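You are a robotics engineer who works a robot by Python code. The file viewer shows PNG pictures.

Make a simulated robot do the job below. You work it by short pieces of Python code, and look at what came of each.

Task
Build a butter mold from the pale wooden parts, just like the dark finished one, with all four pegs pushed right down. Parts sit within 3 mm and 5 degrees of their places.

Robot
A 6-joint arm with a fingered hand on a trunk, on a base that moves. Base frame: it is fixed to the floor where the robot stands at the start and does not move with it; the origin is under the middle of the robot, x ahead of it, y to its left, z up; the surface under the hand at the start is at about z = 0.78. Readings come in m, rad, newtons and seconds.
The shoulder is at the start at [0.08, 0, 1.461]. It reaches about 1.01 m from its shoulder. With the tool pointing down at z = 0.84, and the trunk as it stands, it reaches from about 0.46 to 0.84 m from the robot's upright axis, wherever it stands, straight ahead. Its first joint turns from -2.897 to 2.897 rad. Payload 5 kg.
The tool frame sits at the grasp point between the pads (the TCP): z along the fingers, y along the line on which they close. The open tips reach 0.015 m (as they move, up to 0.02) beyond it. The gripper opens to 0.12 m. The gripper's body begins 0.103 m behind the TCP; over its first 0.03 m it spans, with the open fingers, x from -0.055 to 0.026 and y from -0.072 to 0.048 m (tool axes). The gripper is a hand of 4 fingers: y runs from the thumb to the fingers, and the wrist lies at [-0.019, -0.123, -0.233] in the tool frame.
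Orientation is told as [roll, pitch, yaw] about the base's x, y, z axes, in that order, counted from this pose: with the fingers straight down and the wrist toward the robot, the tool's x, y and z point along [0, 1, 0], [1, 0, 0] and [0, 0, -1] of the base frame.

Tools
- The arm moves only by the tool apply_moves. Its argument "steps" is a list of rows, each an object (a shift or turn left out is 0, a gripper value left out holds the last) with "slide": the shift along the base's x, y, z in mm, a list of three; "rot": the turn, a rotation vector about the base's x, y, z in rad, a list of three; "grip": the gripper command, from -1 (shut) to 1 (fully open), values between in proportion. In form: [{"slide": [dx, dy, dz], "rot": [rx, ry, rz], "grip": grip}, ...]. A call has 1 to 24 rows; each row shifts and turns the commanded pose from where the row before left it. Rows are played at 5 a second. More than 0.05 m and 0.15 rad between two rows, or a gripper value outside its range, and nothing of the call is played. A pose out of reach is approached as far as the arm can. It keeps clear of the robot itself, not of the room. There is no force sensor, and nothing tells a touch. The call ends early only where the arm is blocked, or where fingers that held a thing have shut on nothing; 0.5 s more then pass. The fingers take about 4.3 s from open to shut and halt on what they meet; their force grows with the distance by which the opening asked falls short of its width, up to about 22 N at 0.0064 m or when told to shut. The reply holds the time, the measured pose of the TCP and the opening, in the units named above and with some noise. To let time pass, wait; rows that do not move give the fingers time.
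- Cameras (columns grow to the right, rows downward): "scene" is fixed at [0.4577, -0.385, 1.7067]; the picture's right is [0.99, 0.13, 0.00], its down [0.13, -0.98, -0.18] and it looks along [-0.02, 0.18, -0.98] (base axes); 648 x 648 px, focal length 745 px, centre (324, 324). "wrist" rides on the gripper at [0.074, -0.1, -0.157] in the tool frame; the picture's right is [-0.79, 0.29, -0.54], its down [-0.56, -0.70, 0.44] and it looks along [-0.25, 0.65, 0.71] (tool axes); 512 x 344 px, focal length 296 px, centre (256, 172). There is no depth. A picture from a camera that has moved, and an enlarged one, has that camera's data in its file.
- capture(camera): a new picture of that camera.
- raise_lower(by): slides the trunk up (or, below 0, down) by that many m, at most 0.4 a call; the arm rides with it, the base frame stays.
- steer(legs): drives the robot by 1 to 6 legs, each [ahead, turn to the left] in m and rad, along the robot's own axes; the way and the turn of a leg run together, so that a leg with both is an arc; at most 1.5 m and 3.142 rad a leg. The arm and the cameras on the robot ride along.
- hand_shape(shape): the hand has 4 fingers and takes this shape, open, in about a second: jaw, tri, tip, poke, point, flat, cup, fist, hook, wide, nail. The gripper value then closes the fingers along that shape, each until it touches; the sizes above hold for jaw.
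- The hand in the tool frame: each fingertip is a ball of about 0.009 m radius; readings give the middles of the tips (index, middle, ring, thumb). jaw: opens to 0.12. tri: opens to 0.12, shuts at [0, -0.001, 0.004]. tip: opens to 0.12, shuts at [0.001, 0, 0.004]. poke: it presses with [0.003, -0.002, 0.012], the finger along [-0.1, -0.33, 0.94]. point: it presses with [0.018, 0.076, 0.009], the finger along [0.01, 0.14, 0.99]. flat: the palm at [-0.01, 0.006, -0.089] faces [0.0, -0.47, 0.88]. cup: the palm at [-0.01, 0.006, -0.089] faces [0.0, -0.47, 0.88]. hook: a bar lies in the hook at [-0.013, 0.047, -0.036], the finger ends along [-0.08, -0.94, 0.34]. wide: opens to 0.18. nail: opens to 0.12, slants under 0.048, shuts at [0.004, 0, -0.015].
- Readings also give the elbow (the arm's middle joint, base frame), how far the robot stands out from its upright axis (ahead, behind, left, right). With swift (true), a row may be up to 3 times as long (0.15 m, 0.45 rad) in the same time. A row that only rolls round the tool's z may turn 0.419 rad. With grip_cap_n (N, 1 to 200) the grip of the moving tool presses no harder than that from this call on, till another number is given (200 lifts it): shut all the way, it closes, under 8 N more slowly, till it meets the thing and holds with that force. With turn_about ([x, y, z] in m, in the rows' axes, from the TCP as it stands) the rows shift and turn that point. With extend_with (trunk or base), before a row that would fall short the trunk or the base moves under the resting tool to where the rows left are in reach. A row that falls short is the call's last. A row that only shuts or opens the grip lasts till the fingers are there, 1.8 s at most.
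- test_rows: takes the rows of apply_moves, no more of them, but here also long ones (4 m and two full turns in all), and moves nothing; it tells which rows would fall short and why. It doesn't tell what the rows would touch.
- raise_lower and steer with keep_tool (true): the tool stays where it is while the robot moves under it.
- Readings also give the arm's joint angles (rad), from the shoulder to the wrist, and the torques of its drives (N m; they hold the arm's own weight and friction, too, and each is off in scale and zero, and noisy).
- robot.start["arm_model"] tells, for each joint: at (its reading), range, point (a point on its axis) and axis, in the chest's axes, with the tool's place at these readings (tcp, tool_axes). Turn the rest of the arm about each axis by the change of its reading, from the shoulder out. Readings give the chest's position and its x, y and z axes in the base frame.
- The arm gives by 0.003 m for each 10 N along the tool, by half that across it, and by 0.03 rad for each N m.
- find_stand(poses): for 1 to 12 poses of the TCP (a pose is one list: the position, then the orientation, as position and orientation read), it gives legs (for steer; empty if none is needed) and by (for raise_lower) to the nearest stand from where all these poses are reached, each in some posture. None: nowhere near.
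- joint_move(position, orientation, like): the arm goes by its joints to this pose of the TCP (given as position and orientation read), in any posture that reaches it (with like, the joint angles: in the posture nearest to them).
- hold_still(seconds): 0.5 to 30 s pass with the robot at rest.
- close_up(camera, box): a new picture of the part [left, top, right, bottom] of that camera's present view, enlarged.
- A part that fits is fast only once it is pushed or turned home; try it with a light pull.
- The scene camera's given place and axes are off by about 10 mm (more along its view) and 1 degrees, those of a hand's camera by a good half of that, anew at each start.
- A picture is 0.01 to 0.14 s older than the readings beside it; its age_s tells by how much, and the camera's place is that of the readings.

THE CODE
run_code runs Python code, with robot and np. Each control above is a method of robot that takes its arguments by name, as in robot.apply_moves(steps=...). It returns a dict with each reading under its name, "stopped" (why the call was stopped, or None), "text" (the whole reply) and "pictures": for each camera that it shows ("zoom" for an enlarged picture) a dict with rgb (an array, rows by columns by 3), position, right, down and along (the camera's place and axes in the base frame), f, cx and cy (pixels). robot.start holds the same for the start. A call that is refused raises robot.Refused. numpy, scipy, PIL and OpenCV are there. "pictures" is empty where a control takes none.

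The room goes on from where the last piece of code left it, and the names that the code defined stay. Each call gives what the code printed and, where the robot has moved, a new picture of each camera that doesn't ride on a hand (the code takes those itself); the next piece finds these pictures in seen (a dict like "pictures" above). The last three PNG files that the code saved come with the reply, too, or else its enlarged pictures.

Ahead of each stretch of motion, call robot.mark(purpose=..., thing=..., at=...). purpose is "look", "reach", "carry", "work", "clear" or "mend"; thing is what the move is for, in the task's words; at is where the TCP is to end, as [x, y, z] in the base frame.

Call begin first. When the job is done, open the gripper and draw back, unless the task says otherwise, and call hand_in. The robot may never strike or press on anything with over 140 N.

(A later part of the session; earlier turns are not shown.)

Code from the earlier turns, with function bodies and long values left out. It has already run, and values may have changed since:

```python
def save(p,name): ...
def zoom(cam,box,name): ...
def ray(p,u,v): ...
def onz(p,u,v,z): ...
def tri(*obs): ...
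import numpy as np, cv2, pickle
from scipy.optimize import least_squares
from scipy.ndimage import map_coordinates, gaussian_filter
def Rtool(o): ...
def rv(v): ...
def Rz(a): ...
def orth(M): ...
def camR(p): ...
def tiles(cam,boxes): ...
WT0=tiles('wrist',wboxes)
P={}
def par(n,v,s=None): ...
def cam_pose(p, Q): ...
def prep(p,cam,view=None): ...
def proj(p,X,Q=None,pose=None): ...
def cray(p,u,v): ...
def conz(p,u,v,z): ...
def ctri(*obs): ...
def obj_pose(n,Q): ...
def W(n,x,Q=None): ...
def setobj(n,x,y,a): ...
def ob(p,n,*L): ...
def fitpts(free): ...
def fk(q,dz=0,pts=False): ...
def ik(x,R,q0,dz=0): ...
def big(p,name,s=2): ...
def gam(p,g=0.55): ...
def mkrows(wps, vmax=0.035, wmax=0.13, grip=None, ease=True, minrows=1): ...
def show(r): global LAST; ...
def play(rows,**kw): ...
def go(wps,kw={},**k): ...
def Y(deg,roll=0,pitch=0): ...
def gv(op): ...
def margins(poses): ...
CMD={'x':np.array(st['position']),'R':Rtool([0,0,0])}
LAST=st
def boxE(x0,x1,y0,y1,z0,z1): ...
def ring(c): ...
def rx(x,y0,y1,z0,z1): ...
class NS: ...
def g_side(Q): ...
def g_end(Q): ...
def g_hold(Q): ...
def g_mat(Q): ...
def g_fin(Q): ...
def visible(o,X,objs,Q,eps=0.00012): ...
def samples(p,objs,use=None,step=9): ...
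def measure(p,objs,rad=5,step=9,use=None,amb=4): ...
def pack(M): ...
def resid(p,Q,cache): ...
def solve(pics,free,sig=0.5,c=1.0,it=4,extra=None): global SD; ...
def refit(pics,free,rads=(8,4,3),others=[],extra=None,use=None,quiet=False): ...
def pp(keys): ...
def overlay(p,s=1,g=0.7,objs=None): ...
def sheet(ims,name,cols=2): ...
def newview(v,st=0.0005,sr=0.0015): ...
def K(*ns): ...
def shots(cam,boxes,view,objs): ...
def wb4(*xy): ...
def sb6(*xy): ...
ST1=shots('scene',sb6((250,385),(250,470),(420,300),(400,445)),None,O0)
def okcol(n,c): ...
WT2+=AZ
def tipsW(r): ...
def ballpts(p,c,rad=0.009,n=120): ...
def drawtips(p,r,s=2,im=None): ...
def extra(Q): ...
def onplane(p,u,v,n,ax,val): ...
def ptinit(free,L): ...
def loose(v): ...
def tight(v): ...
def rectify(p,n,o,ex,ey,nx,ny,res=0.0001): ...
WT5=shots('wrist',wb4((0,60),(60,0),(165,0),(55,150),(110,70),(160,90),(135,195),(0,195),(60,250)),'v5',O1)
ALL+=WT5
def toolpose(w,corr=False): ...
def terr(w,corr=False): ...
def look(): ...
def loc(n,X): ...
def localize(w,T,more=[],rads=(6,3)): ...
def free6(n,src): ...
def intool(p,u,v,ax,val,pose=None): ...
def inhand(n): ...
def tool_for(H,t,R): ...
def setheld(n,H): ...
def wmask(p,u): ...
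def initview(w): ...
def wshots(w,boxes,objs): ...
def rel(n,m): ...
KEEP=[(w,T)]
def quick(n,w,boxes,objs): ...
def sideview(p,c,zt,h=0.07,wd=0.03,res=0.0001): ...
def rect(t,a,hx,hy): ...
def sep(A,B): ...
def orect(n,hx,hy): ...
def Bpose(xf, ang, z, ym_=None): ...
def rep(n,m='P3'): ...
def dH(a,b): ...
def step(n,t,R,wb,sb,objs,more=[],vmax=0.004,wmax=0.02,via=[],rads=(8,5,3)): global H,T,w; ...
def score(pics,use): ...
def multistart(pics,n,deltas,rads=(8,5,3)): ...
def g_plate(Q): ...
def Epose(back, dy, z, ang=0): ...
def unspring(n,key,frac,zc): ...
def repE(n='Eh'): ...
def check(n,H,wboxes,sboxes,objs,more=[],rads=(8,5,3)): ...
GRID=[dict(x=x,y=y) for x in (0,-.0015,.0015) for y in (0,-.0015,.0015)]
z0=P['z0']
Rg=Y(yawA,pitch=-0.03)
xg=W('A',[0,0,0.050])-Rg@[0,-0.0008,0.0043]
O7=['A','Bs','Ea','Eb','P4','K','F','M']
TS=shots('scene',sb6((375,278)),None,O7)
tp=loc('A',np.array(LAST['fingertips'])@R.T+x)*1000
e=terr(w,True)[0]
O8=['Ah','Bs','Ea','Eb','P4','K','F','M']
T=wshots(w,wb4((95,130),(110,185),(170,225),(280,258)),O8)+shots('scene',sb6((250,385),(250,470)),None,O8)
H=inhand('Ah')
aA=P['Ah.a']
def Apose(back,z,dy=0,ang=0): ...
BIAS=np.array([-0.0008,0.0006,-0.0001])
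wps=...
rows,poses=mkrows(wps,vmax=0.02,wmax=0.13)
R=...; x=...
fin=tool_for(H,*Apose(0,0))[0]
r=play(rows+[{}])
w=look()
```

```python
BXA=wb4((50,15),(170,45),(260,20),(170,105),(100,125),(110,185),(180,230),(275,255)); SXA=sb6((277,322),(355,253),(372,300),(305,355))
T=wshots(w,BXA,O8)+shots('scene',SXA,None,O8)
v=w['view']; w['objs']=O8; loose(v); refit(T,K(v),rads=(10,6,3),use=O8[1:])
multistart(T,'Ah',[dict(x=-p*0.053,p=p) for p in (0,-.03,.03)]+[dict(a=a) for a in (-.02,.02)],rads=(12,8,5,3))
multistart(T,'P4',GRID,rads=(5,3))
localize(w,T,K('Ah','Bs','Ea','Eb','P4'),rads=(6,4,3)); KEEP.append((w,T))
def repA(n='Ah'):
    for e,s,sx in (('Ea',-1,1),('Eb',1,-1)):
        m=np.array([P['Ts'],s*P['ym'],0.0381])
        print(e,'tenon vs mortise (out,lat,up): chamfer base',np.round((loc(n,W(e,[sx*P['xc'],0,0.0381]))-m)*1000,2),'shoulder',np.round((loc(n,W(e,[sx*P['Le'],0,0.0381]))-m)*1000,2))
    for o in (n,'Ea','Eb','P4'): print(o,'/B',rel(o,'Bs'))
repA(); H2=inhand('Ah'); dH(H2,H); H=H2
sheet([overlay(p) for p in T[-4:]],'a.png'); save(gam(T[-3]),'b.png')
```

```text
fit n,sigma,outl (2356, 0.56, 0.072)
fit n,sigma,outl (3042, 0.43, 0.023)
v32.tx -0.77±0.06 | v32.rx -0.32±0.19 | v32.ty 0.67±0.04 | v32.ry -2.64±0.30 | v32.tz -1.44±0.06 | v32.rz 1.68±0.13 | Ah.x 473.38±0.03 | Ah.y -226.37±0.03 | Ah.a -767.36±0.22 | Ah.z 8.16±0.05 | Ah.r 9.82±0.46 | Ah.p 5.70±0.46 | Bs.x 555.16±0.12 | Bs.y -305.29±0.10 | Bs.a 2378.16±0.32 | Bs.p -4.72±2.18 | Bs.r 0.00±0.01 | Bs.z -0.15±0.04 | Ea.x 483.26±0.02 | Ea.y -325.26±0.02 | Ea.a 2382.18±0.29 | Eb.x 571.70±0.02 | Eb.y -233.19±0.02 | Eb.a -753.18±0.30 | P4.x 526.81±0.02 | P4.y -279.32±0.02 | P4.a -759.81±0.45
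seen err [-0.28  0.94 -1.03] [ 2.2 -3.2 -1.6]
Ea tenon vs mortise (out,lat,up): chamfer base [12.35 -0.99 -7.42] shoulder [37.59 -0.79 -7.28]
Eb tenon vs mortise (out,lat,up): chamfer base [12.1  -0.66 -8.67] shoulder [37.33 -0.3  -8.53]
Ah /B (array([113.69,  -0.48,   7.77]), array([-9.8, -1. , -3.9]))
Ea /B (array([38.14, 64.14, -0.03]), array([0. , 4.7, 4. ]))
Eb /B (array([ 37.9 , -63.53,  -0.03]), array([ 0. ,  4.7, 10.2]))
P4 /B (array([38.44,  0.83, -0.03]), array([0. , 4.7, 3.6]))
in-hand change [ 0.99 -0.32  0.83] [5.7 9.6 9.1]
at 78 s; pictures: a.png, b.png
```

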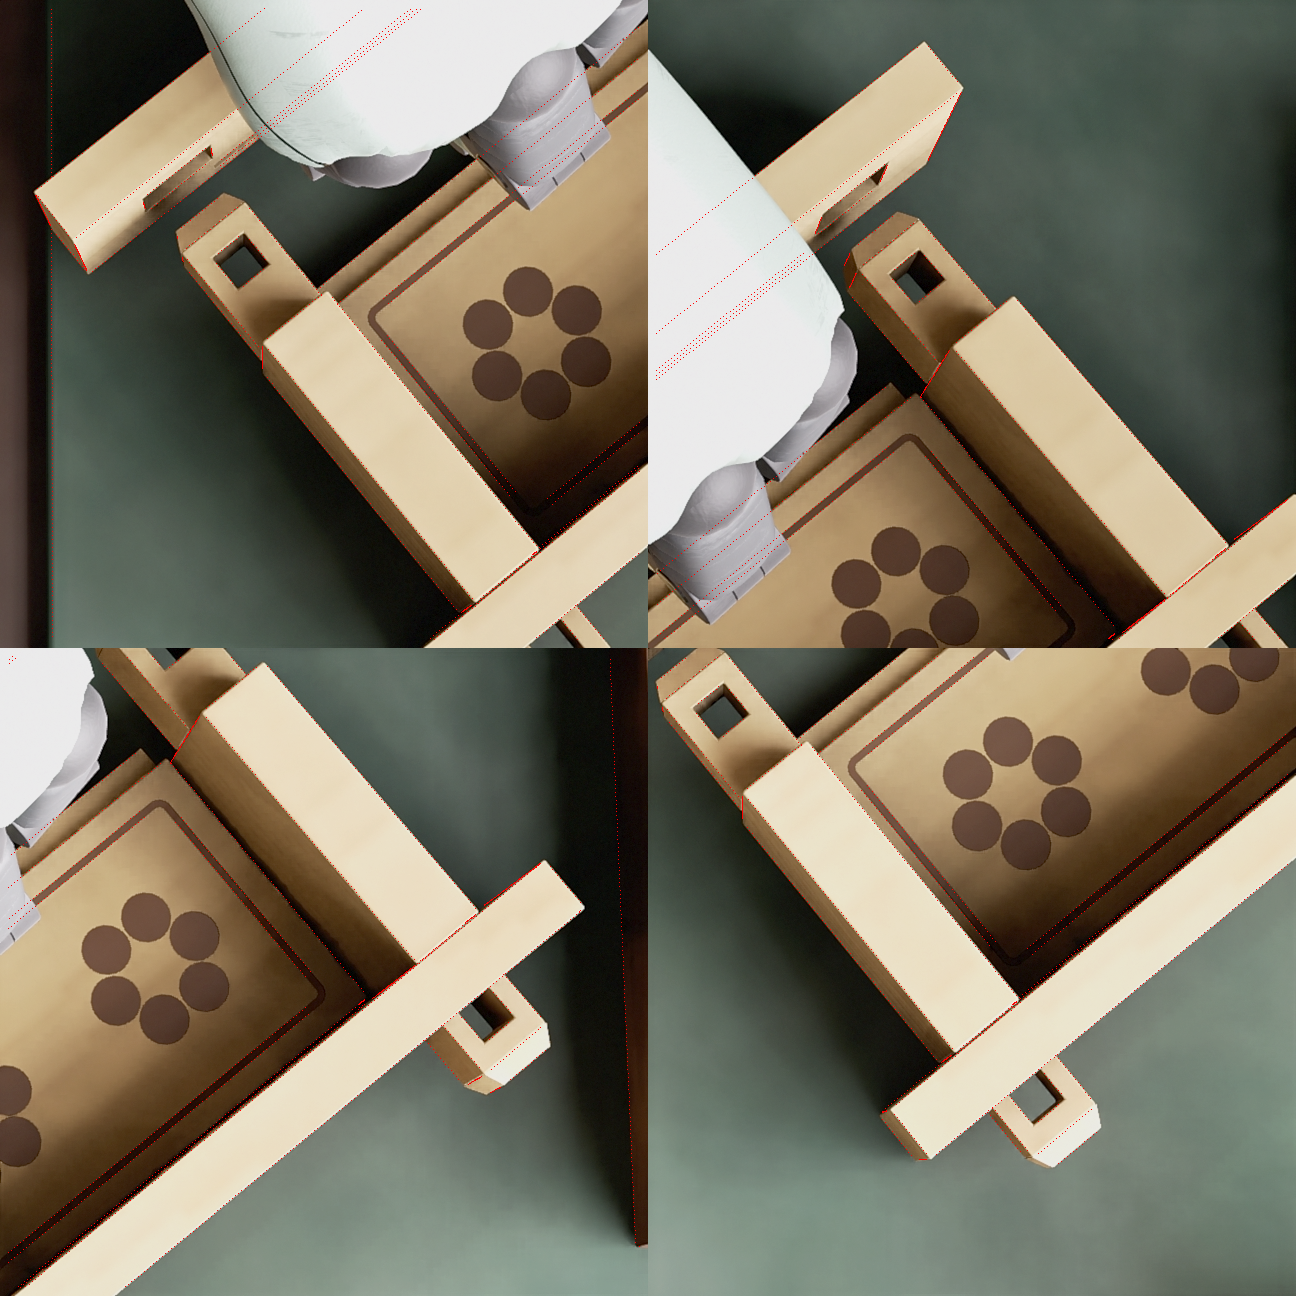

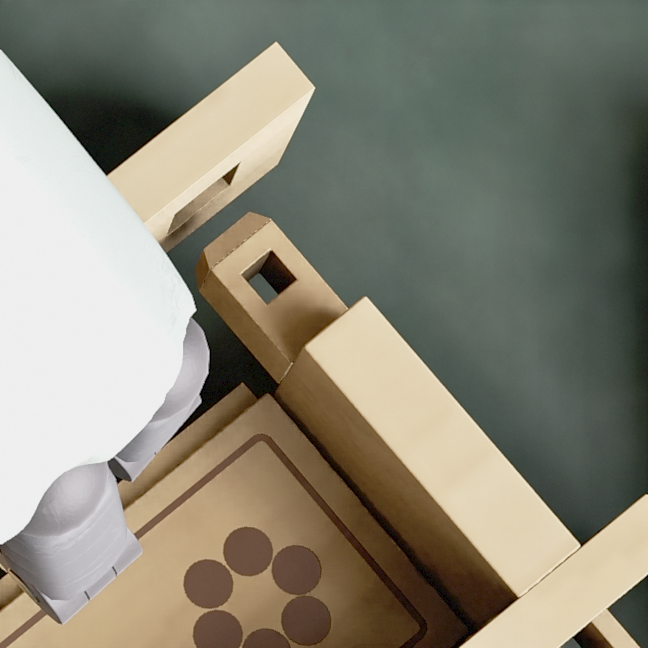

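```python
def Apose(back,z,dy=0,ang=0):
    xx=min(max(P['Le']+back,P['Le']+0.006),P['xc'])
    a=W('Ea',[xx,0,0]);b=W('Eb',[-xx,0,0]);dv=b-a;R=Rz(np.arctan2(dv[1],dv[0])-np.pi/2+ang)
    return (a+b)/2+R@[xx-P['Le']-back-P['Ts'],dy,z],R
SXA=sb6((281,326),(359,257),(372,300),(305,355))
step('Ah',*Apose(.0275,.0004),BXA,SXA,O8,more=K('Ea','Eb'),via=[Apose(.032,.001)],vmax=0.003,wmax=0.01); repA()
sheet([overlay(T[4])],'a.png')
```

```text
t 80.1 stopped None pos [0.482, -0.2353, 0.8428] ori [-0.005, -0.029, -0.763] open 0.0083 | err mm [ 0.2  0.3 -1.7] mrad [ 3.9 -5.3 -1.4] chest [-0.0006, 0.0001, 1.4607]
v33 cam-derived err [-0.25  1.21  0.8 ] [ 3.8 -3.6 -2.3]
fit n,sigma,outl (2792, 0.45, 0.03)
v33.tx 0.20±0.06 | v33.rx 1.14±0.18 | v33.ty -1.15±0.04 | v33.ry -2.68±0.28 | v33.tz -1.40±0.05 | v33.rz -1.41±0.14 | Ah.x 480.40±0.03 | Ah.y -234.81±0.03 | Ah.a -766.00±0.22 | Ah.z 0.85±0.05 | Ah.r 2.66±0.46 | Ah.p 0.65±0.44 | Ea.x 483.27±0.02 | Ea.y -325.27±0.02 | Ea.a 2382.29±0.29 | Eb.x 571.71±0.01 | Eb.y -233.18±0.01 | Eb.a -753.38±0.29
seen err [ 0.19  0.2  -0.68] [ 4.9 -6.3 -3.7]
in-hand change [-0.08  0.78 -0.42] [0.7 2.6 0.7]
Ea tenon vs mortise (out,lat,up): chamfer base [ 1.53  0.   -0.67] shoulder [26.76  0.17 -0.66]
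Eb tenon vs mortise (out,lat,up): chamfer base [ 1.43  0.37 -1.01] shoulder [26.66  0.69 -1.  ]
Ah /B (array([102.75,   0.77,   0.51]), array([-2.7,  4.1, -2.6]))
Ea /B (array([38.13, 64.14, -0.03]), array([0. , 4.7, 4.1]))
Eb /B (array([ 37.9 , -63.54,  -0.03]), array([ 0. ,  4.7, 10. ]))
P4 /B (array([38.44,  0.83, -0.03]), array([0. , 4.7, 3.6]))
at 80 s; pictures: scene, a.png
```

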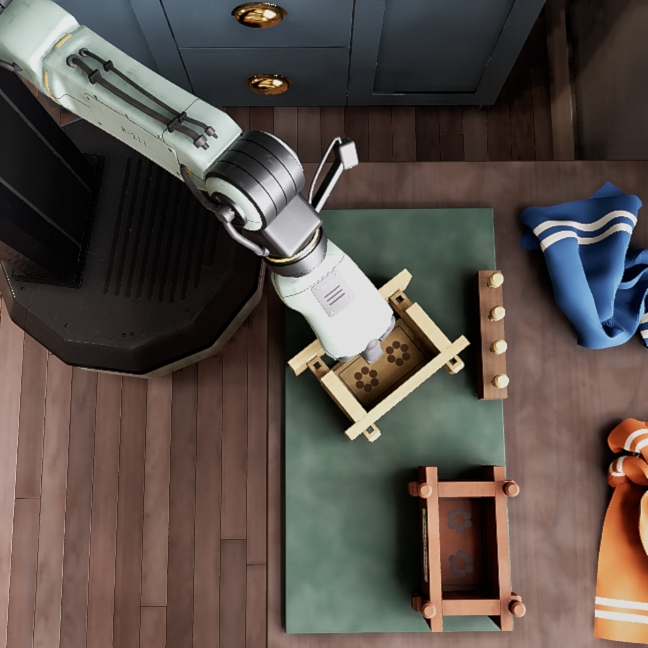

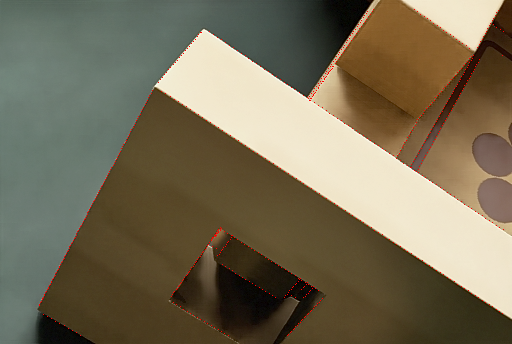

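```python
robot.mark(purpose='work',thing='second pale long side',at=[float(a) for a in fin])
BXA=wb4((40,25),(170,50),(255,25),(170,105),(100,125),(110,185),(180,230),(275,255))
step('Ah',*Apose(.012,.00025),BXA,SXA,O8,more=K('Ea','Eb','Bs'),via=[Apose(.0255,.0003)],vmax=0.002,wmax=0.01); repA()
sheet([overlay(T[5])],'a.png')
```

```text
t 82.4 stopped None pos [0.4928, -0.245, 0.8438] ori [-0.018, -0.03, -0.764] open 0.0083 | err mm [ 0.1  0.6 -0.1] mrad [-3.8  1.6 -3.6] chest [-0.0006, 0.0001, 1.4607]
v34 cam-derived err [-0.6  -0.62  0.35] [-2.4  1.6 -5.4]
fit n,sigma,outl (2547, 0.46, 0.048)
v34.tx -0.00±0.06 | v34.rx 0.10±0.21 | v34.ty 0.84±0.04 | v34.ry -0.74±0.29 | v34.tz -0.74±0.06 | v34.rz 0.99±0.14 | Ah.x 490.57±0.02 | Ah.y -244.75±0.03 | Ah.a -764.81±0.20 | Ah.z 0.52±0.05 | Ah.r -2.81±0.44 | Ah.p -3.17±0.43 | Ea.x 483.73±0.02 | Ea.y -325.67±0.02 | Ea.a 2381.14±0.37 | Eb.x 571.67±0.02 | Eb.y -233.19±0.02 | Eb.a -751.58±0.28 | Bs.x 555.34±0.05 | Bs.y -305.45±0.04 | Bs.a 2378.34±0.32 | Bs.p -7.14±0.84 | Bs.r -0.00±0.01 | Bs.z -0.09±0.04
seen err [-0.36  0.25 -0.39] [-2.3  0.9 -4.4]
in-hand change [-0.32 -0.5  -0.28] [-3.2 -2.8 -0.4]
Ea tenon vs mortise (out,lat,up): chamfer base [-12.03   0.01  -0.68] shoulder [13.21  0.12 -0.76]
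Eb tenon vs mortise (out,lat,up): chamfer base [-12.6    0.14  -0.32] shoulder [12.63  0.47 -0.4 ]
Ah /B (array([88.76,  0.92, -0.02]), array([ 2.8, 10.3, -1.6]))
Ea /B (array([37.77, 64.12, -0.18]), array([0. , 7.1, 2.8]))
Eb /B (array([ 38.15, -63.49,  -0.18]), array([ 0. ,  7.1, 11.7]))
P4 /B (array([38.68,  0.84, -0.18]), array([0. , 7.1, 3.4]))
at 82 s; pictures: scene, a.png
```

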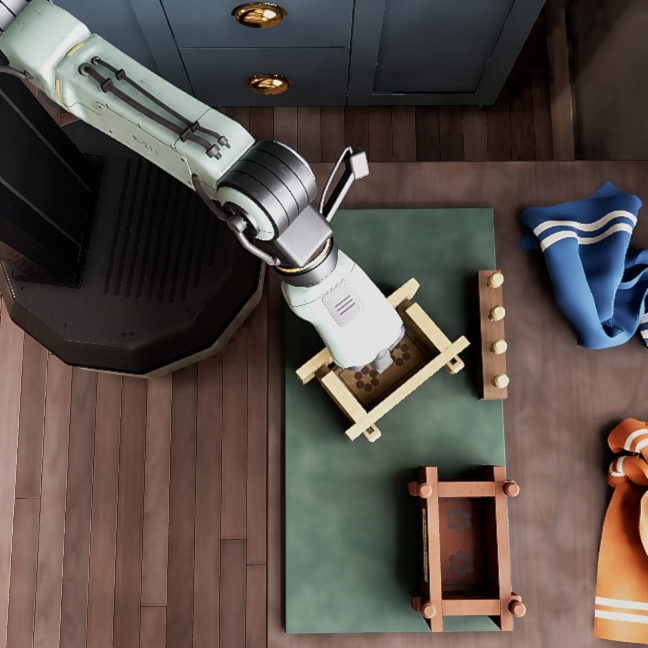

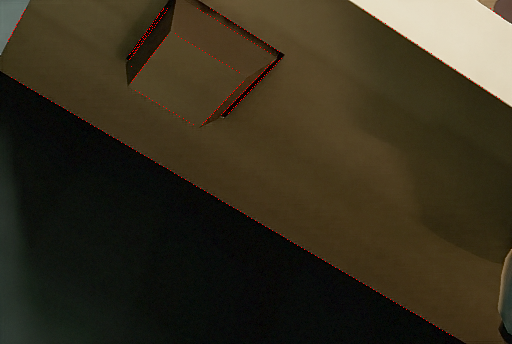

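```python
SXA=sb6((287,332),(363,265),(372,300),(305,355))
step('Ah',*Apose(-.0012,.0002),BXA,SXA,O8,more=K('Ea','Eb','Bs','P4'),via=[Apose(.010,.0002)],vmax=0.002,wmax=0.01); repA()
sheet([overlay(p) for p in T[-4:]],'a.png')
```

```text
t 84.7 stopped None pos [0.5031, -0.2544, 0.8433] ori [-0.013, -0.023, -0.755] open 0.0083 | err mm [ 0.1  0.8 -0.3] mrad [0.4 2.9 1. ] chest [-0.0006, 0.0001, 1.4607]
v35 cam-derived err [-0.22  0.62  0.63] [ 1.9  3.7 -1.9]
fit n,sigma,outl (2302, 0.38, 0.039)
v35.tx -0.33±0.05 | v35.rx 1.02±0.23 | v35.ty -0.22±0.04 | v35.ry -1.94±0.22 | v35.tz -0.61±0.05 | v35.rz 1.44±0.14 | Ah.x 501.00±0.02 | Ah.y -253.78±0.03 | Ah.a -757.45±0.21 | Ah.z 0.49±0.04 | Ah.r -0.75±0.42 | Ah.p 1.71±0.40 | Ea.x 484.80±0.01 | Ea.y -326.50±0.02 | Ea.a 2385.18±0.26 | Eb.x 572.36±0.02 | Eb.y -233.87±0.02 | Eb.a -756.52±0.27 | Bs.x 555.95±0.11 | Bs.y -306.10±0.10 | Bs.a 2384.13±0.33 | Bs.p -7.83±2.14 | Bs.r 0.00±0.01 | Bs.z -0.04±0.04 | P4.x 528.49±0.03 | P4.y -280.47±0.03 | P4.a -760.33±0.76
seen err [-0.07  0.59 -0.07] [ 2.9  1.8 -0.5]
in-hand change [ 0.35 -0.22 -0.3 ] [ 1.7 -0.7 -2.8]
Ea tenon vs mortise (out,lat,up): chamfer base [-25.1   -0.57  -0.57] shoulder [ 0.13 -0.54 -0.52]
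Eb tenon vs mortise (out,lat,up): chamfer base [-25.13  -0.08  -0.47] shoulder [ 0.11 -0.06 -0.43]
Ah /B (array([75.87, -0.26, -0.07]), array([0.7, 6.1, 0. ]))
Ea /B (array([37.68, 63.71, -0.26]), array([0. , 7.8, 1.1]))
Eb /B (array([ 37.7 , -63.75,  -0.26]), array([0. , 7.8, 0.9]))
P4 /B (array([37.56,  0.24, -0.26]), array([-0. ,  7.8, -2.9]))
at 85 s; pictures: scene, a.png
```

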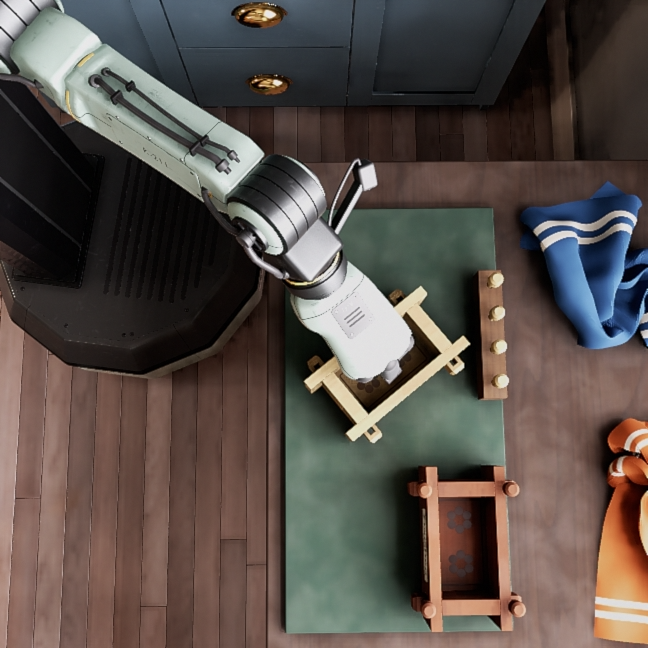

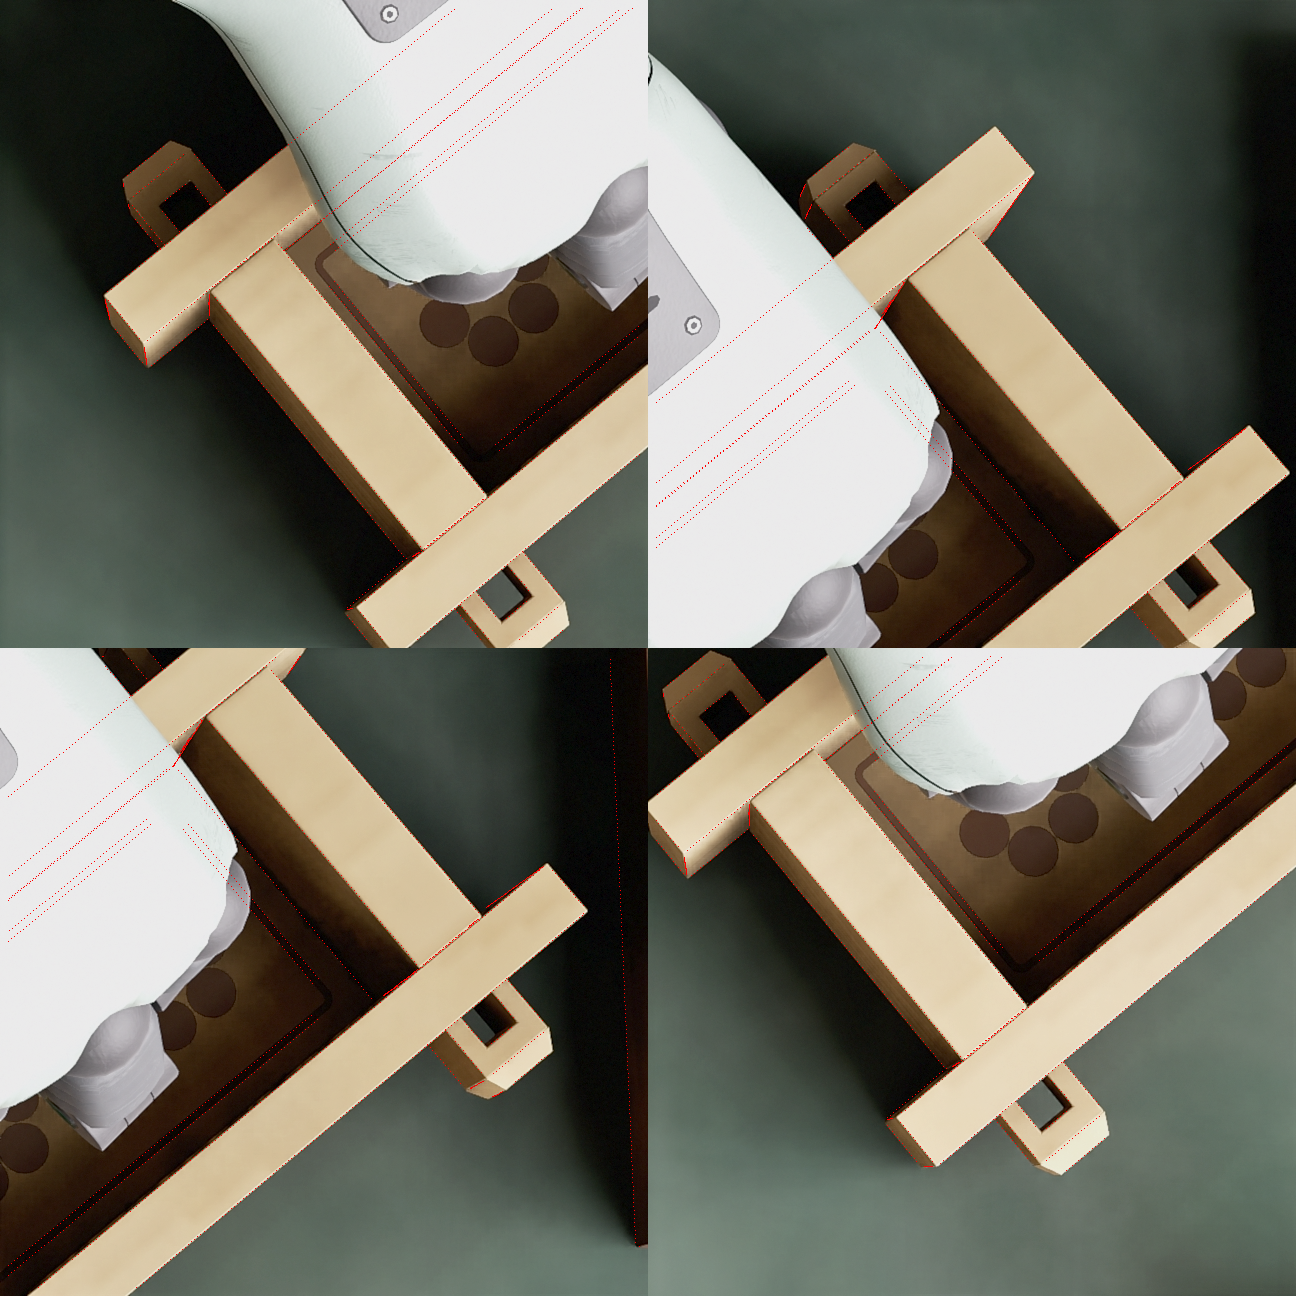

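```python
play([{'slide':[0,0,-0.4]}])
x0=CMD['x'].copy(); Rc=CMD['R'].copy()
robot.mark(purpose='clear',thing='second pale long side',at=[float(a) for a in x0+[0,0,0.038]])
r=play([{'grip':gv(0.03)}])
BIAS=np.array([0.0003,0.0007,0.0001])
Rg=Y(3,pitch=-0.03); xg=W('K',[-0.0005,0.0606,0.0655])-Rg@[0,0.001,0.0043]
robot.mark(purpose='reach',thing='first peg',at=[float(a) for a in xg])
rows,poses=mkrows([(x0+[0,0,0.038],Rc),((x0+xg)/2+[0,0,0.048],Y(-20,pitch=-0.03)),(xg-BIAS+[0,0,0.03],Rg)],vmax=0.028,wmax=0.11); print(margins(poses))
r=play(rows+[{},{}])
setobj('As',P['Ah.x'],P['Ah.y'],P['Ah.a']); O9=['As','Bs','Ea','Eb','P4','K','F','M']
w=look(); initview(w); sheet([drawtips(w,LAST,2,overlay(w,2,objs=O9))],'a.png')
```

```text
t 85.0 stopped None pos [0.5031, -0.2544, 0.8432] ori [-0.013, -0.023, -0.755] open 0.0083 | err mm [ 0.1  0.8 -0. ] mrad [0.4 2.9 1. ] chest [-0.0007, 0.0001, 1.4607]
t 86.6 stopped None pos [0.5031, -0.2545, 0.843] ori [-0.013, -0.023, -0.755] open 0.0315 | err mm [ 0.1  0.7 -0.2] mrad [0.4 2.9 1. ] chest [-0.0007, 0.0001, 1.4607]
[0.75, 0.68, 0.68, 0.7, 0.73, 0.77, 0.79, 0.79, 0.8, 0.8]
t 89.1 stopped None pos [0.6435, -0.1646, 0.8897] ori [-0.004, -0.029, 0.052] open 0.0316 | err mm [-0.1  0.8  0.1] mrad [-4.   0.8 -0.5] chest [-0.0007, 0.0002, 1.4607]
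v36 cam-derived err [-0.24  0.87 -0.53] [-5.   0.8 -2.4]
at 89 s; pictures: scene, a.png
```

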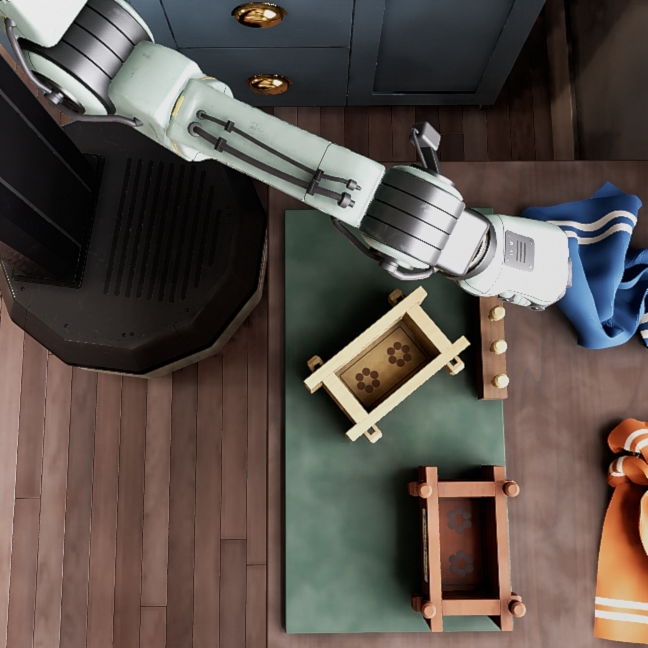

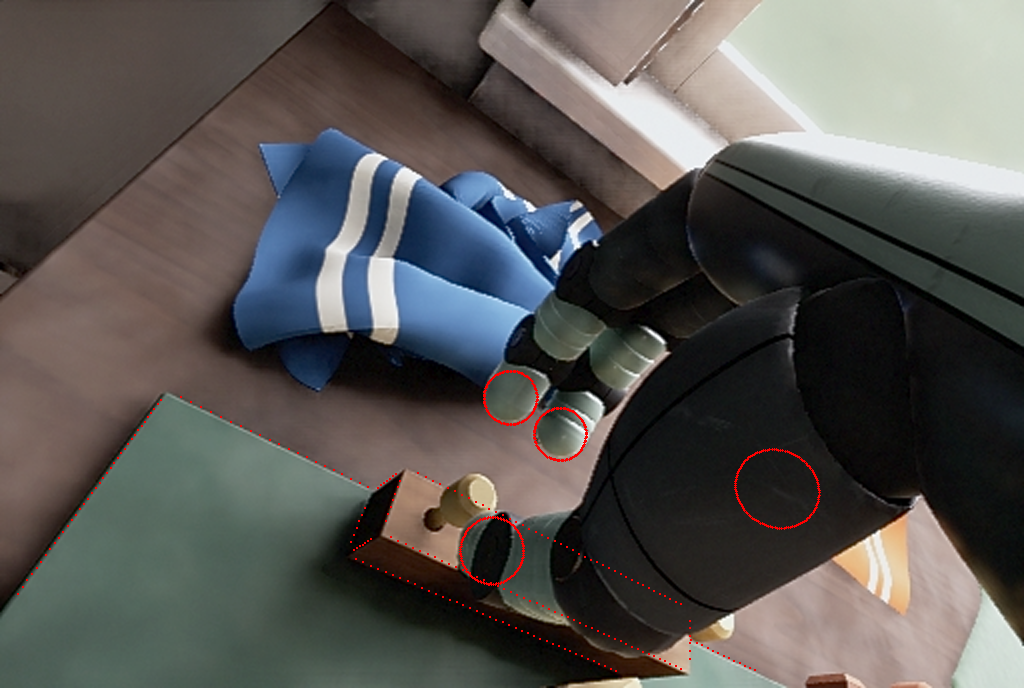

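```python
SXM=sb6((292,340),(365,280))
TS=shots('scene',SXM,None,O9)
for k in ('Bs.p','Bs.r','Bs.z'): P.pop(k,None)
refit(TS,K('As','Bs','Ea','Eb','P4'),rads=(6,4,3),use=['As','Bs','Ea','Eb','P4']); repA('As')
T=wshots(w,wb4((30,185),(165,225),(240,258),(340,258)),O9); localize(w,T)
lib6=r'''
PD=dict(rt=.0049,c=.003,R=.008,h=.016,rs=.0035,L=.072,tl=.008,rp=.0018)
def peg_geo(p,v,D,pose):
    # v: top xyz, tilt (dx/ds, dy/ds going down)
    top=np.array(v[:3]);ax=np.array([v[3],v[4],-1.]);ax/=np.linalg.norm(ax);o=pose[0]
    d=o-top;hgt=-(d@ax);d=d-(d@ax)*ax;dist=np.linalg.norm(d);e1=d/dist;e2=np.cross(ax,e1)
    def pt(s,r,th): s,r,th=np.broadcast_arrays(s,r,th);return top+s[:,None]*ax+(r*np.cos(th))[:,None]*e1+(r*np.sin(th))[:,None]*e2
    A=[];B=[];N=[]
    def circ(s,r,th,name): A.append(pt(s,r,th));B.append(pt(s,r,th+1e-3));N.extend([name]*len(th))
    def line(s0,s1,r0,r1,n,name):
        t=np.linspace(0,1,n);s=s0+t*(s1-s0);r=r0+t*(r1-r0);k=(r1-r0)/(s1-s0)
        c=(r0-k*(hgt+s0))/dist
        c=np.clip(c,-1,1)
        for sg in (1,-1):
            th=sg*np.arccos(c);A.append(pt(s,r,th));B.append(pt(s+1e-5,r+k*1e-5,th));N.extend([name]*n)
    circ(0,D['rt'],np.linspace(0,2*np.pi,24,endpoint=False),'top')
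    circ(D['h'],D['R'],np.linspace(-1.3,1.3,16),'rim')
    line(D['c']+.0015,D['h']-.001,D['R'],D['R'],8,'head')
    line(D['h']+.012,D['L']-D['tl']-.001,D['rs'],D['rs'],18,'shaft')
    line(D['L']-D['tl']*.85,D['L']-D['tl']*.15,D['rs']+.15*(D['rp']-D['rs']),D['rs']+.85*(D['rp']-D['rs']),4,'taper')
    circ(D['L'],D['rp'],np.linspace(-.9,.9,7),'tip')
    return np.concatenate(A),np.concatenate(B),np.array(N)
def peg_meas(p,v,D,rad,dark=False):
    pose=cam_pose(p,P);A,B,N=peg_geo(p,v,D,pose);uv=proj(p,A,pose=pose);d=proj(p,B,pose=pose)-uv;d/=np.linalg.norm(d,axis=1)[:,None];nr=np.c_[-d[:,1],d[:,0]]
    Hh,Ww=p['rgb'].shape[:2];ok=(uv[:,0]>6)&(uv[:,0]<Ww-6)&(uv[:,1]>6)&(uv[:,1]<Hh-6)&((A-pose[0])@pose[1][:,2]>0.02)
    if not ok.any(): return None
    ok&=visible(pose[0],A,[n for n in p['objs'] if not(dark and n=='F')],P)
    if 'sm' not in p: p['sm']=gaussian_filter(p['rgb'].astype(np.float32),(0.7,0.7,0))
    off=np.arange(-rad-3,rad+3.01,.5);I=[];U=[]
    for j in np.where(ok)[0]:
        G=uv[j]+off[:,None,None]*nr[j]+np.arange(-1.5,1.6)[None,:,None]*d[j]-.5
        C=np.stack([map_coordinates(p['sm'][...,c],[G[...,1],G[...,0]],order=1,mode='nearest').mean(1) for c in range(3)],-1)
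        Dd=np.zeros(len(C));Dd[2:-2]=np.linalg.norm(C[4:]-C[:-4],axis=1);dj=np.where(np.abs(off)<=rad,Dd,0);m=int(dj.argmax())
        if dj[m]<7 or Dd[m-1]>dj[m] or Dd[m+1]>dj[m]: continue
        if not okcol('F' if dark else 'E',C[[max(m-5,0),min(m+5,len(off)-1)]]).any(): continue
        a,b,c=Dd[m-1:m+2];u=uv[j]+(off[m]+.25*(a-c)/(a-2*b+c-1e-9))*nr[j]
        if 'pmask' in p and p['pmask'](p,u): continue
        I.append(j);U.append(u)
    return (p,pose,np.array(I),np.array(U),nr[I]) if I else None
def peg_fit(pics,v,rads=(8,5,3),dims=[],dark=False,prior=None):
    v=np.array(v,float)
    for rad in rads:
        M=[m for m in (peg_meas(p,v,PD,rad,dark) for p in pics) if m];v0=v.copy()
        def f(x):
            D=dict(PD);D.update(zip(dims,x[5:]))
            r=[((proj(p,peg_geo(p,x,D,pose)[0][I],pose=pose)-U)*nr).sum(1) for p,pose,I,U,nr in M]
            r.append((x[:5]-v0)/np.array([.005,.005,.005,.1,.1]));r.append((x[5:]-np.array([PD[k] for k in dims]))/.003)
            if prior: r.append(prior(x))
            return np.concatenate(r)
        s=least_squares(f,np.r_[v,[PD[k] for k in dims]],loss='cauchy',f_scale=max(.7,rad/4),x_scale=1e-3);v=s.x[:5];PD.update(zip(dims,s.x[5:]))
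    sd=np.sqrt(np.diag(np.linalg.pinv(s.jac.T@s.jac)))*.5
    return v,sum(len(m[2]) for m in M),round(float(np.median(np.abs(s.fun))*1.48),2),np.round(sd*1000,2)
def peg_draw(p,v,s=2,im=None):
    if im is None: im=cv2.resize(gam(p,.6)['rgb'],None,fx=s,fy=s,interpolation=cv2.INTER_CUBIC)
    for u in proj(p,peg_geo(p,v,PD,cam_pose(p,P))[0]): cv2.circle(im,tuple(int(a) for a in u*s),1,(255,0,0),-1)
    return im
'''
open('lib6.py','w').write(lib6); exec(lib6)
old=ALL+[p for w_,T_ in KEEP[5:9] for p in T_]
PEG=[]
for i,y in enumerate((.0606,.0204,-.02,-.06)):
    v,n,sg,sd=peg_fit(ALL,np.r_[W('K',[-.0003,y,.0725]),0,0],dims=['rt','R','h','rs'] if i<2 else []); PEG.append(v); print(loc('K',v[:3])*1000,v[3:]*1000,n,sg,sd,{k:round(a*1000,2) for k,a in PD.items()})
fp=[KEEP[0][1][6],KEEP[1][1][6],KEEP[2][1][6],WT2[2],WT0[4],ST1[3],WT5[2]]
v,n,sg,sd=peg_fit(fp,np.r_[W('F',[-P['xh'],P['ym'],.086]),0,0],dims=['L','tl','rp'],dark=True); print('fin',loc('F',v[:3])*1000,v[3:]*1000,n,sg,sd,{k:round(a*1000,2) for k,a in PD.items()})
sheet([peg_draw(WT5[1],PEG[1]),peg_draw(WT2[2],v)],'a.png',1)
```

```text
fit n,sigma,outl (941, 0.39, 0.056)
Ea tenon vs mortise (out,lat,up): chamfer base [-25.08  -0.53   0.  ] shoulder [ 0.16 -0.52  0.  ]
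Eb tenon vs mortise (out,lat,up): chamfer base [-25.14  -0.12   0.  ] shoulder [ 0.1  -0.09  0.  ]
As /B (array([76.35, -0.31,  0.  ]), array([0. , 0. , 0.3]))
Ea /B (array([38.17, 63.67,  0.  ]), array([0. , 0. , 0.8]))
Eb /B (array([ 38.27, -63.75,   0.  ]), array([0. , 0. , 1.2]))
P4 /B (array([38.14,  0.22,  0.  ]), array([0. , 0. , 0.8]))
fit n,sigma,outl (220, 0.27, 0.05)
v36.tx 1.01±0.18 | v36.rx 0.85±0.50 | v36.ty -0.10±0.13 | v36.ry -0.86±0.81 | v36.tz 0.41±0.15 | v36.rz 1.51±0.24
seen err [ 1.01  1.07 -0.09] [-4.1 -0.1 -0.9]
[-0.071  60.2643 72.3155] [ 3.143  -1.9607] 251 0.22 [0.02 0.02 0.05 1.74 1.49 0.02 0.01 0.07 0.04] {'rt': np.float64(4.99), 'c': 3.0, 'R': np.float64(8.04), 'h': np.float64(16.04), 'rs': np.float64(3.55), 'L': 72.0, 'tl': 8.0, 'rp': 1.8}
[-0.1108 20.1033 72.3572] [ 4.6824 -0.7859] 383 0.2 [0.02 0.01 0.03 0.98 0.99 0.01 0.01 0.05 0.02] {'rt': np.float64(5.0), 'c': 3.0, 'R': np.float64(8.04), 'h': np.float64(16.06), 'rs': np.float64(3.53), 'L': 72.0, 'tl': 8.0, 'rp': 1.8}
[ -0.1147 -20.0031  72.3647] [ 4.4116 -2.209 ] 386 0.23 [0.02 0.01 0.03 1.15 1.07] {'rt': np.float64(5.0), 'c': 3.0, 'R': np.float64(8.04), 'h': np.float64(16.06), 'rs': np.float64(3.53), 'L': 72.0, 'tl': 8.0, 'rp': 1.8}
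[ -0.0968 -60.1341  72.3714] [ 5.1287 -3.5727] 381 0.2 [0.01 0.01 0.03 1.11 1.23] {'rt': np.float64(5.0), 'c': 3.0, 'R': np.float64(8.04), 'h': np.float64(16.06), 'rs': np.float64(3.53), 'L': 72.0, 'tl': 8.0, 'rp': 1.8}
fin [-48.5922  63.5299  86.4302] [11.3595 -5.3338] 505 0.42 [0.02 0.01 0.01 0.93 0.59 0.15 1.43 0.12] {'rt': np.float64(5.0), 'c': 3.0, 'R': np.float64(8.04), 'h': np.float64(16.06), 'rs': np.float64(3.53), 'L': np.float64(72.2), 'tl': np.float64(6.64), 'rp': np.float64(2.92)}
at 89 s; pictures: a.png
```

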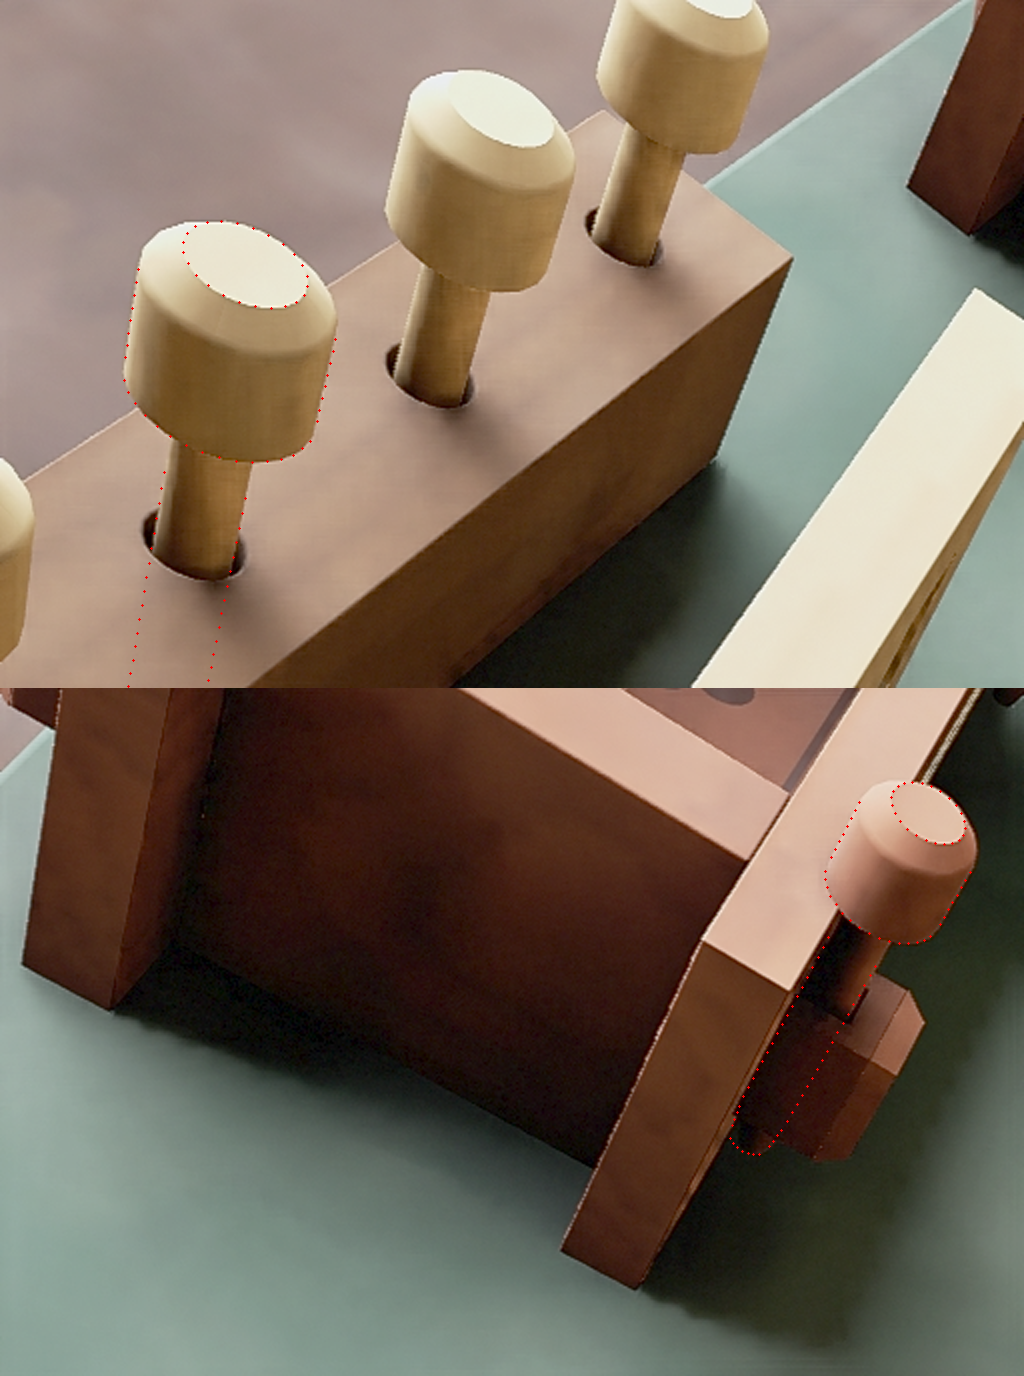

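```python
PD.update(rp=.0019,tl=.007,L=.0722)
BIAS=terr(w,True)[0].copy()
xg=PEG[0][:3]-[0,0,0.007]-Rg@[0,0.0005,0.0043]
r=go([(xg-BIAS,Rg)],vmax=0.012,grip=gv(0.023))
r=play([{'grip':-1},{},{},{}],grip_cap_n=5); print(r['fingertips'])
w=look(); initview(w)
T=wshots(w,wb4((30,160),(170,205),(240,258),(340,258)),O9); localize(w,T)
PZ=wshots(w,[[215,205,301,263]],O9)
v,n,sg,sd=peg_fit(PZ,PEG[0],rads=(12,8,5,3)); print((v-PEG[0])*1000,n,sg,sd)
sheet([drawtips(dict(PZ[0],view=None),LAST,2,peg_draw(PZ[0],v))],'a.png')
```

```text
t 90.4 stopped None pos [0.644, -0.1644, 0.8613] ori [-0.003, -0.031, 0.049] open 0.0224 | err mm [0.2 1.6 1.7] mrad [-2.9 -1.2 -3.5] chest [-0.0006, 0.0001, 1.4607]
t 92.5 stopped None pos [0.6439, -0.1644, 0.8614] ori [-0.003, -0.031, 0.049] open 0.0075 | err mm [0.1 1.6 1.8] mrad [-2.9 -1.2 -3.5] chest [-0.0006, 0.0001, 1.4607]
[[0.0132, 0.0141, 0.0045], [-0.0107, 0.0109, 0.0048], [-0.033, -0.0067, -0.0736], [0.0003, -0.0145, 0.0039]]
v37 cam-derived err [0.15 0.05 1.15] [-4.5 -0.4 -4.3]
fit n,sigma,outl (282, 0.38, 0.106)
v37.tx 0.40±0.11 | v37.rx 1.84±0.29 | v37.ty 0.30±0.07 | v37.ry -1.04±0.55 | v37.tz -0.14±0.10 | v37.rz 0.29±0.20
seen err [0.74 0.67 0.99] [-2.7 -1.4 -4. ]
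[  1.0574   1.3287   0.0779 -12.1824  -5.0727] 32 0.21 [0.23 0.14 0.32 3.62 2.2 ]
at 92 s; pictures: scene, a.png
```

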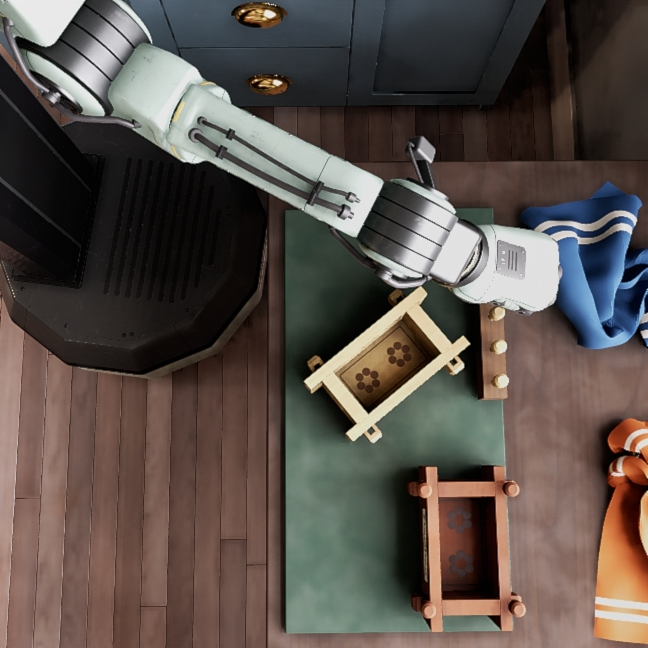

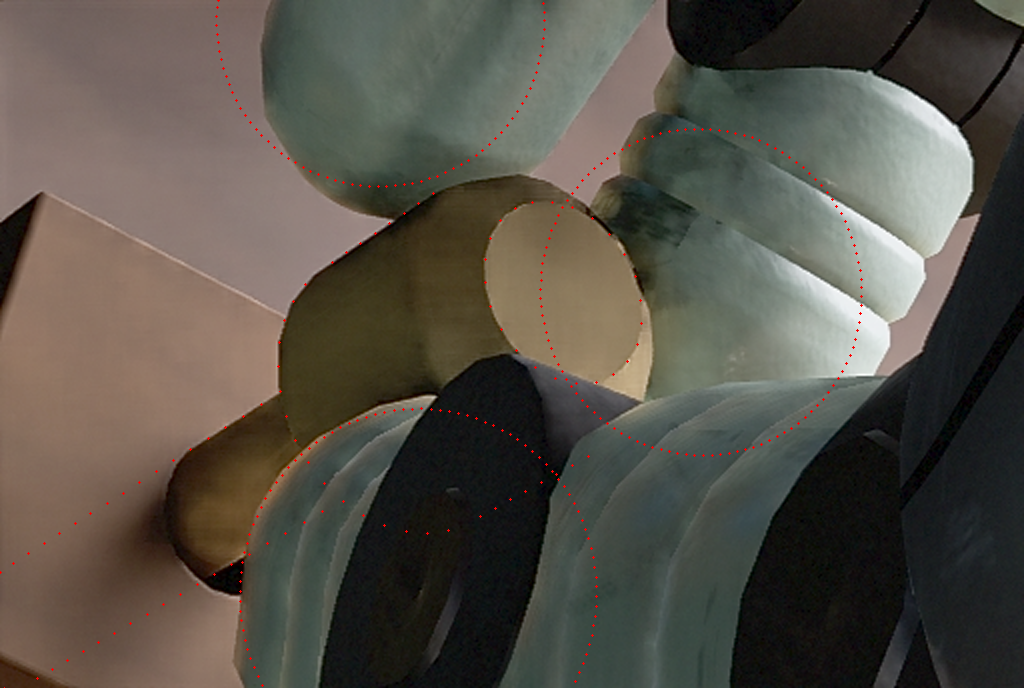

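```python
def hole(name):
    e,s={'A+':('Eb',-1),'B+':('Eb',1),'A-':('Ea',1),'B-':('Ea',-1)}[name]; return W(e,[s*P['xh'],0,0])
def peg_in(v): 
    ax=np.array([v[3],v[4],-1.]);ax/=np.linalg.norm(ax); return CMD['R'].T@(v[:3]-CMD['x']-BIAS),CMD['R'].T@ax
def peg_out(Hp):
    ax=CMD['R']@Hp[1]; return np.r_[CMD['x']+BIAS+CMD['R']@Hp[0],ax[:2]/-ax[2]]
def peg_tip(v):
    ax=np.array([v[3],v[4],-1.]);ax/=np.linalg.norm(ax); return v[:3]+PD['L']*ax
def peg_tool(Hp,tip,R=None,frac=1.):
    R=CMD['R'] if R is None else R; a=R@Hp[1]; c=np.cross(a,[0,0,-1.]); R2=rv(c*frac)@R
    return np.asarray(tip)-R2@(Hp[0]+PD['L']*Hp[1])-BIAS,R2
Hp=peg_in(v); print(Hp)
robot.mark(purpose='carry',thing='first peg',at=[float(a) for a in hole('A+')+[0,0,0.084]])
x0=CMD['x'].copy(); sh=np.array([-0.0007,-0.001,0])
rows,_=mkrows([(x0+sh+[0,0,0.004],CMD['R']),(x0+sh+[0,0,0.045],CMD['R'])],vmax=0.009); r=play(rows+[{}]); print(r['fingertips'])
w=look(); initview(w)
T=wshots(w,wb4((30,200),(160,235),(230,258)),O9); localize(w,T)
PBX=[[195,205,281,263],[190,225,276,283]]
PZ=wshots(w,PBX,O9)
v,n,sg,sd=peg_fit(PZ,peg_out(Hp),rads=(16,10,5,3)); print(peg_in(v),n,sg,sd)
sheet([peg_draw(PZ[0],v)],'a.png')
```

```text
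(array([ 0.0013,  0.0018, -0.0027]), array([-0.0066, -0.0394,  0.9992]))
t 94.3 stopped None pos [0.6439, -0.1655, 0.9047] ori [-0.003, -0.031, 0.047] open 0.0075 | err mm [0.8 1.5 0.1] mrad [-2.9 -1.1 -5.5] chest [-0.0006, 0.0001, 1.4607]
[[0.0125, 0.0149, 0.0047], [-0.0118, 0.0099, 0.005], [-0.033, -0.0067, -0.0736], [0.001, -0.014, 0.0024]]
v38 cam-derived err [1.21 0.24 1.82] [-4.  -0.5 -5.2]
fit n,sigma,outl (260, 0.21, 0.015)
v38.tx -0.75±0.21 | v38.rx -0.43±1.05 | v38.ty 0.51±0.29 | v38.ry -3.02±0.89 | v38.tz -1.67±0.17 | v38.rz 0.12±0.42
seen err [0.93 0.7  0.51] [-4.4 -3.5 -5.1]
(array([ 0.001 ,  0.0027, -0.0018]), array([ 0.0171, -0.0733,  0.9972])) 135 0.46 [0.16 0.1  0.22 0.98 0.66]
at 94 s; pictures: scene, a.png
```

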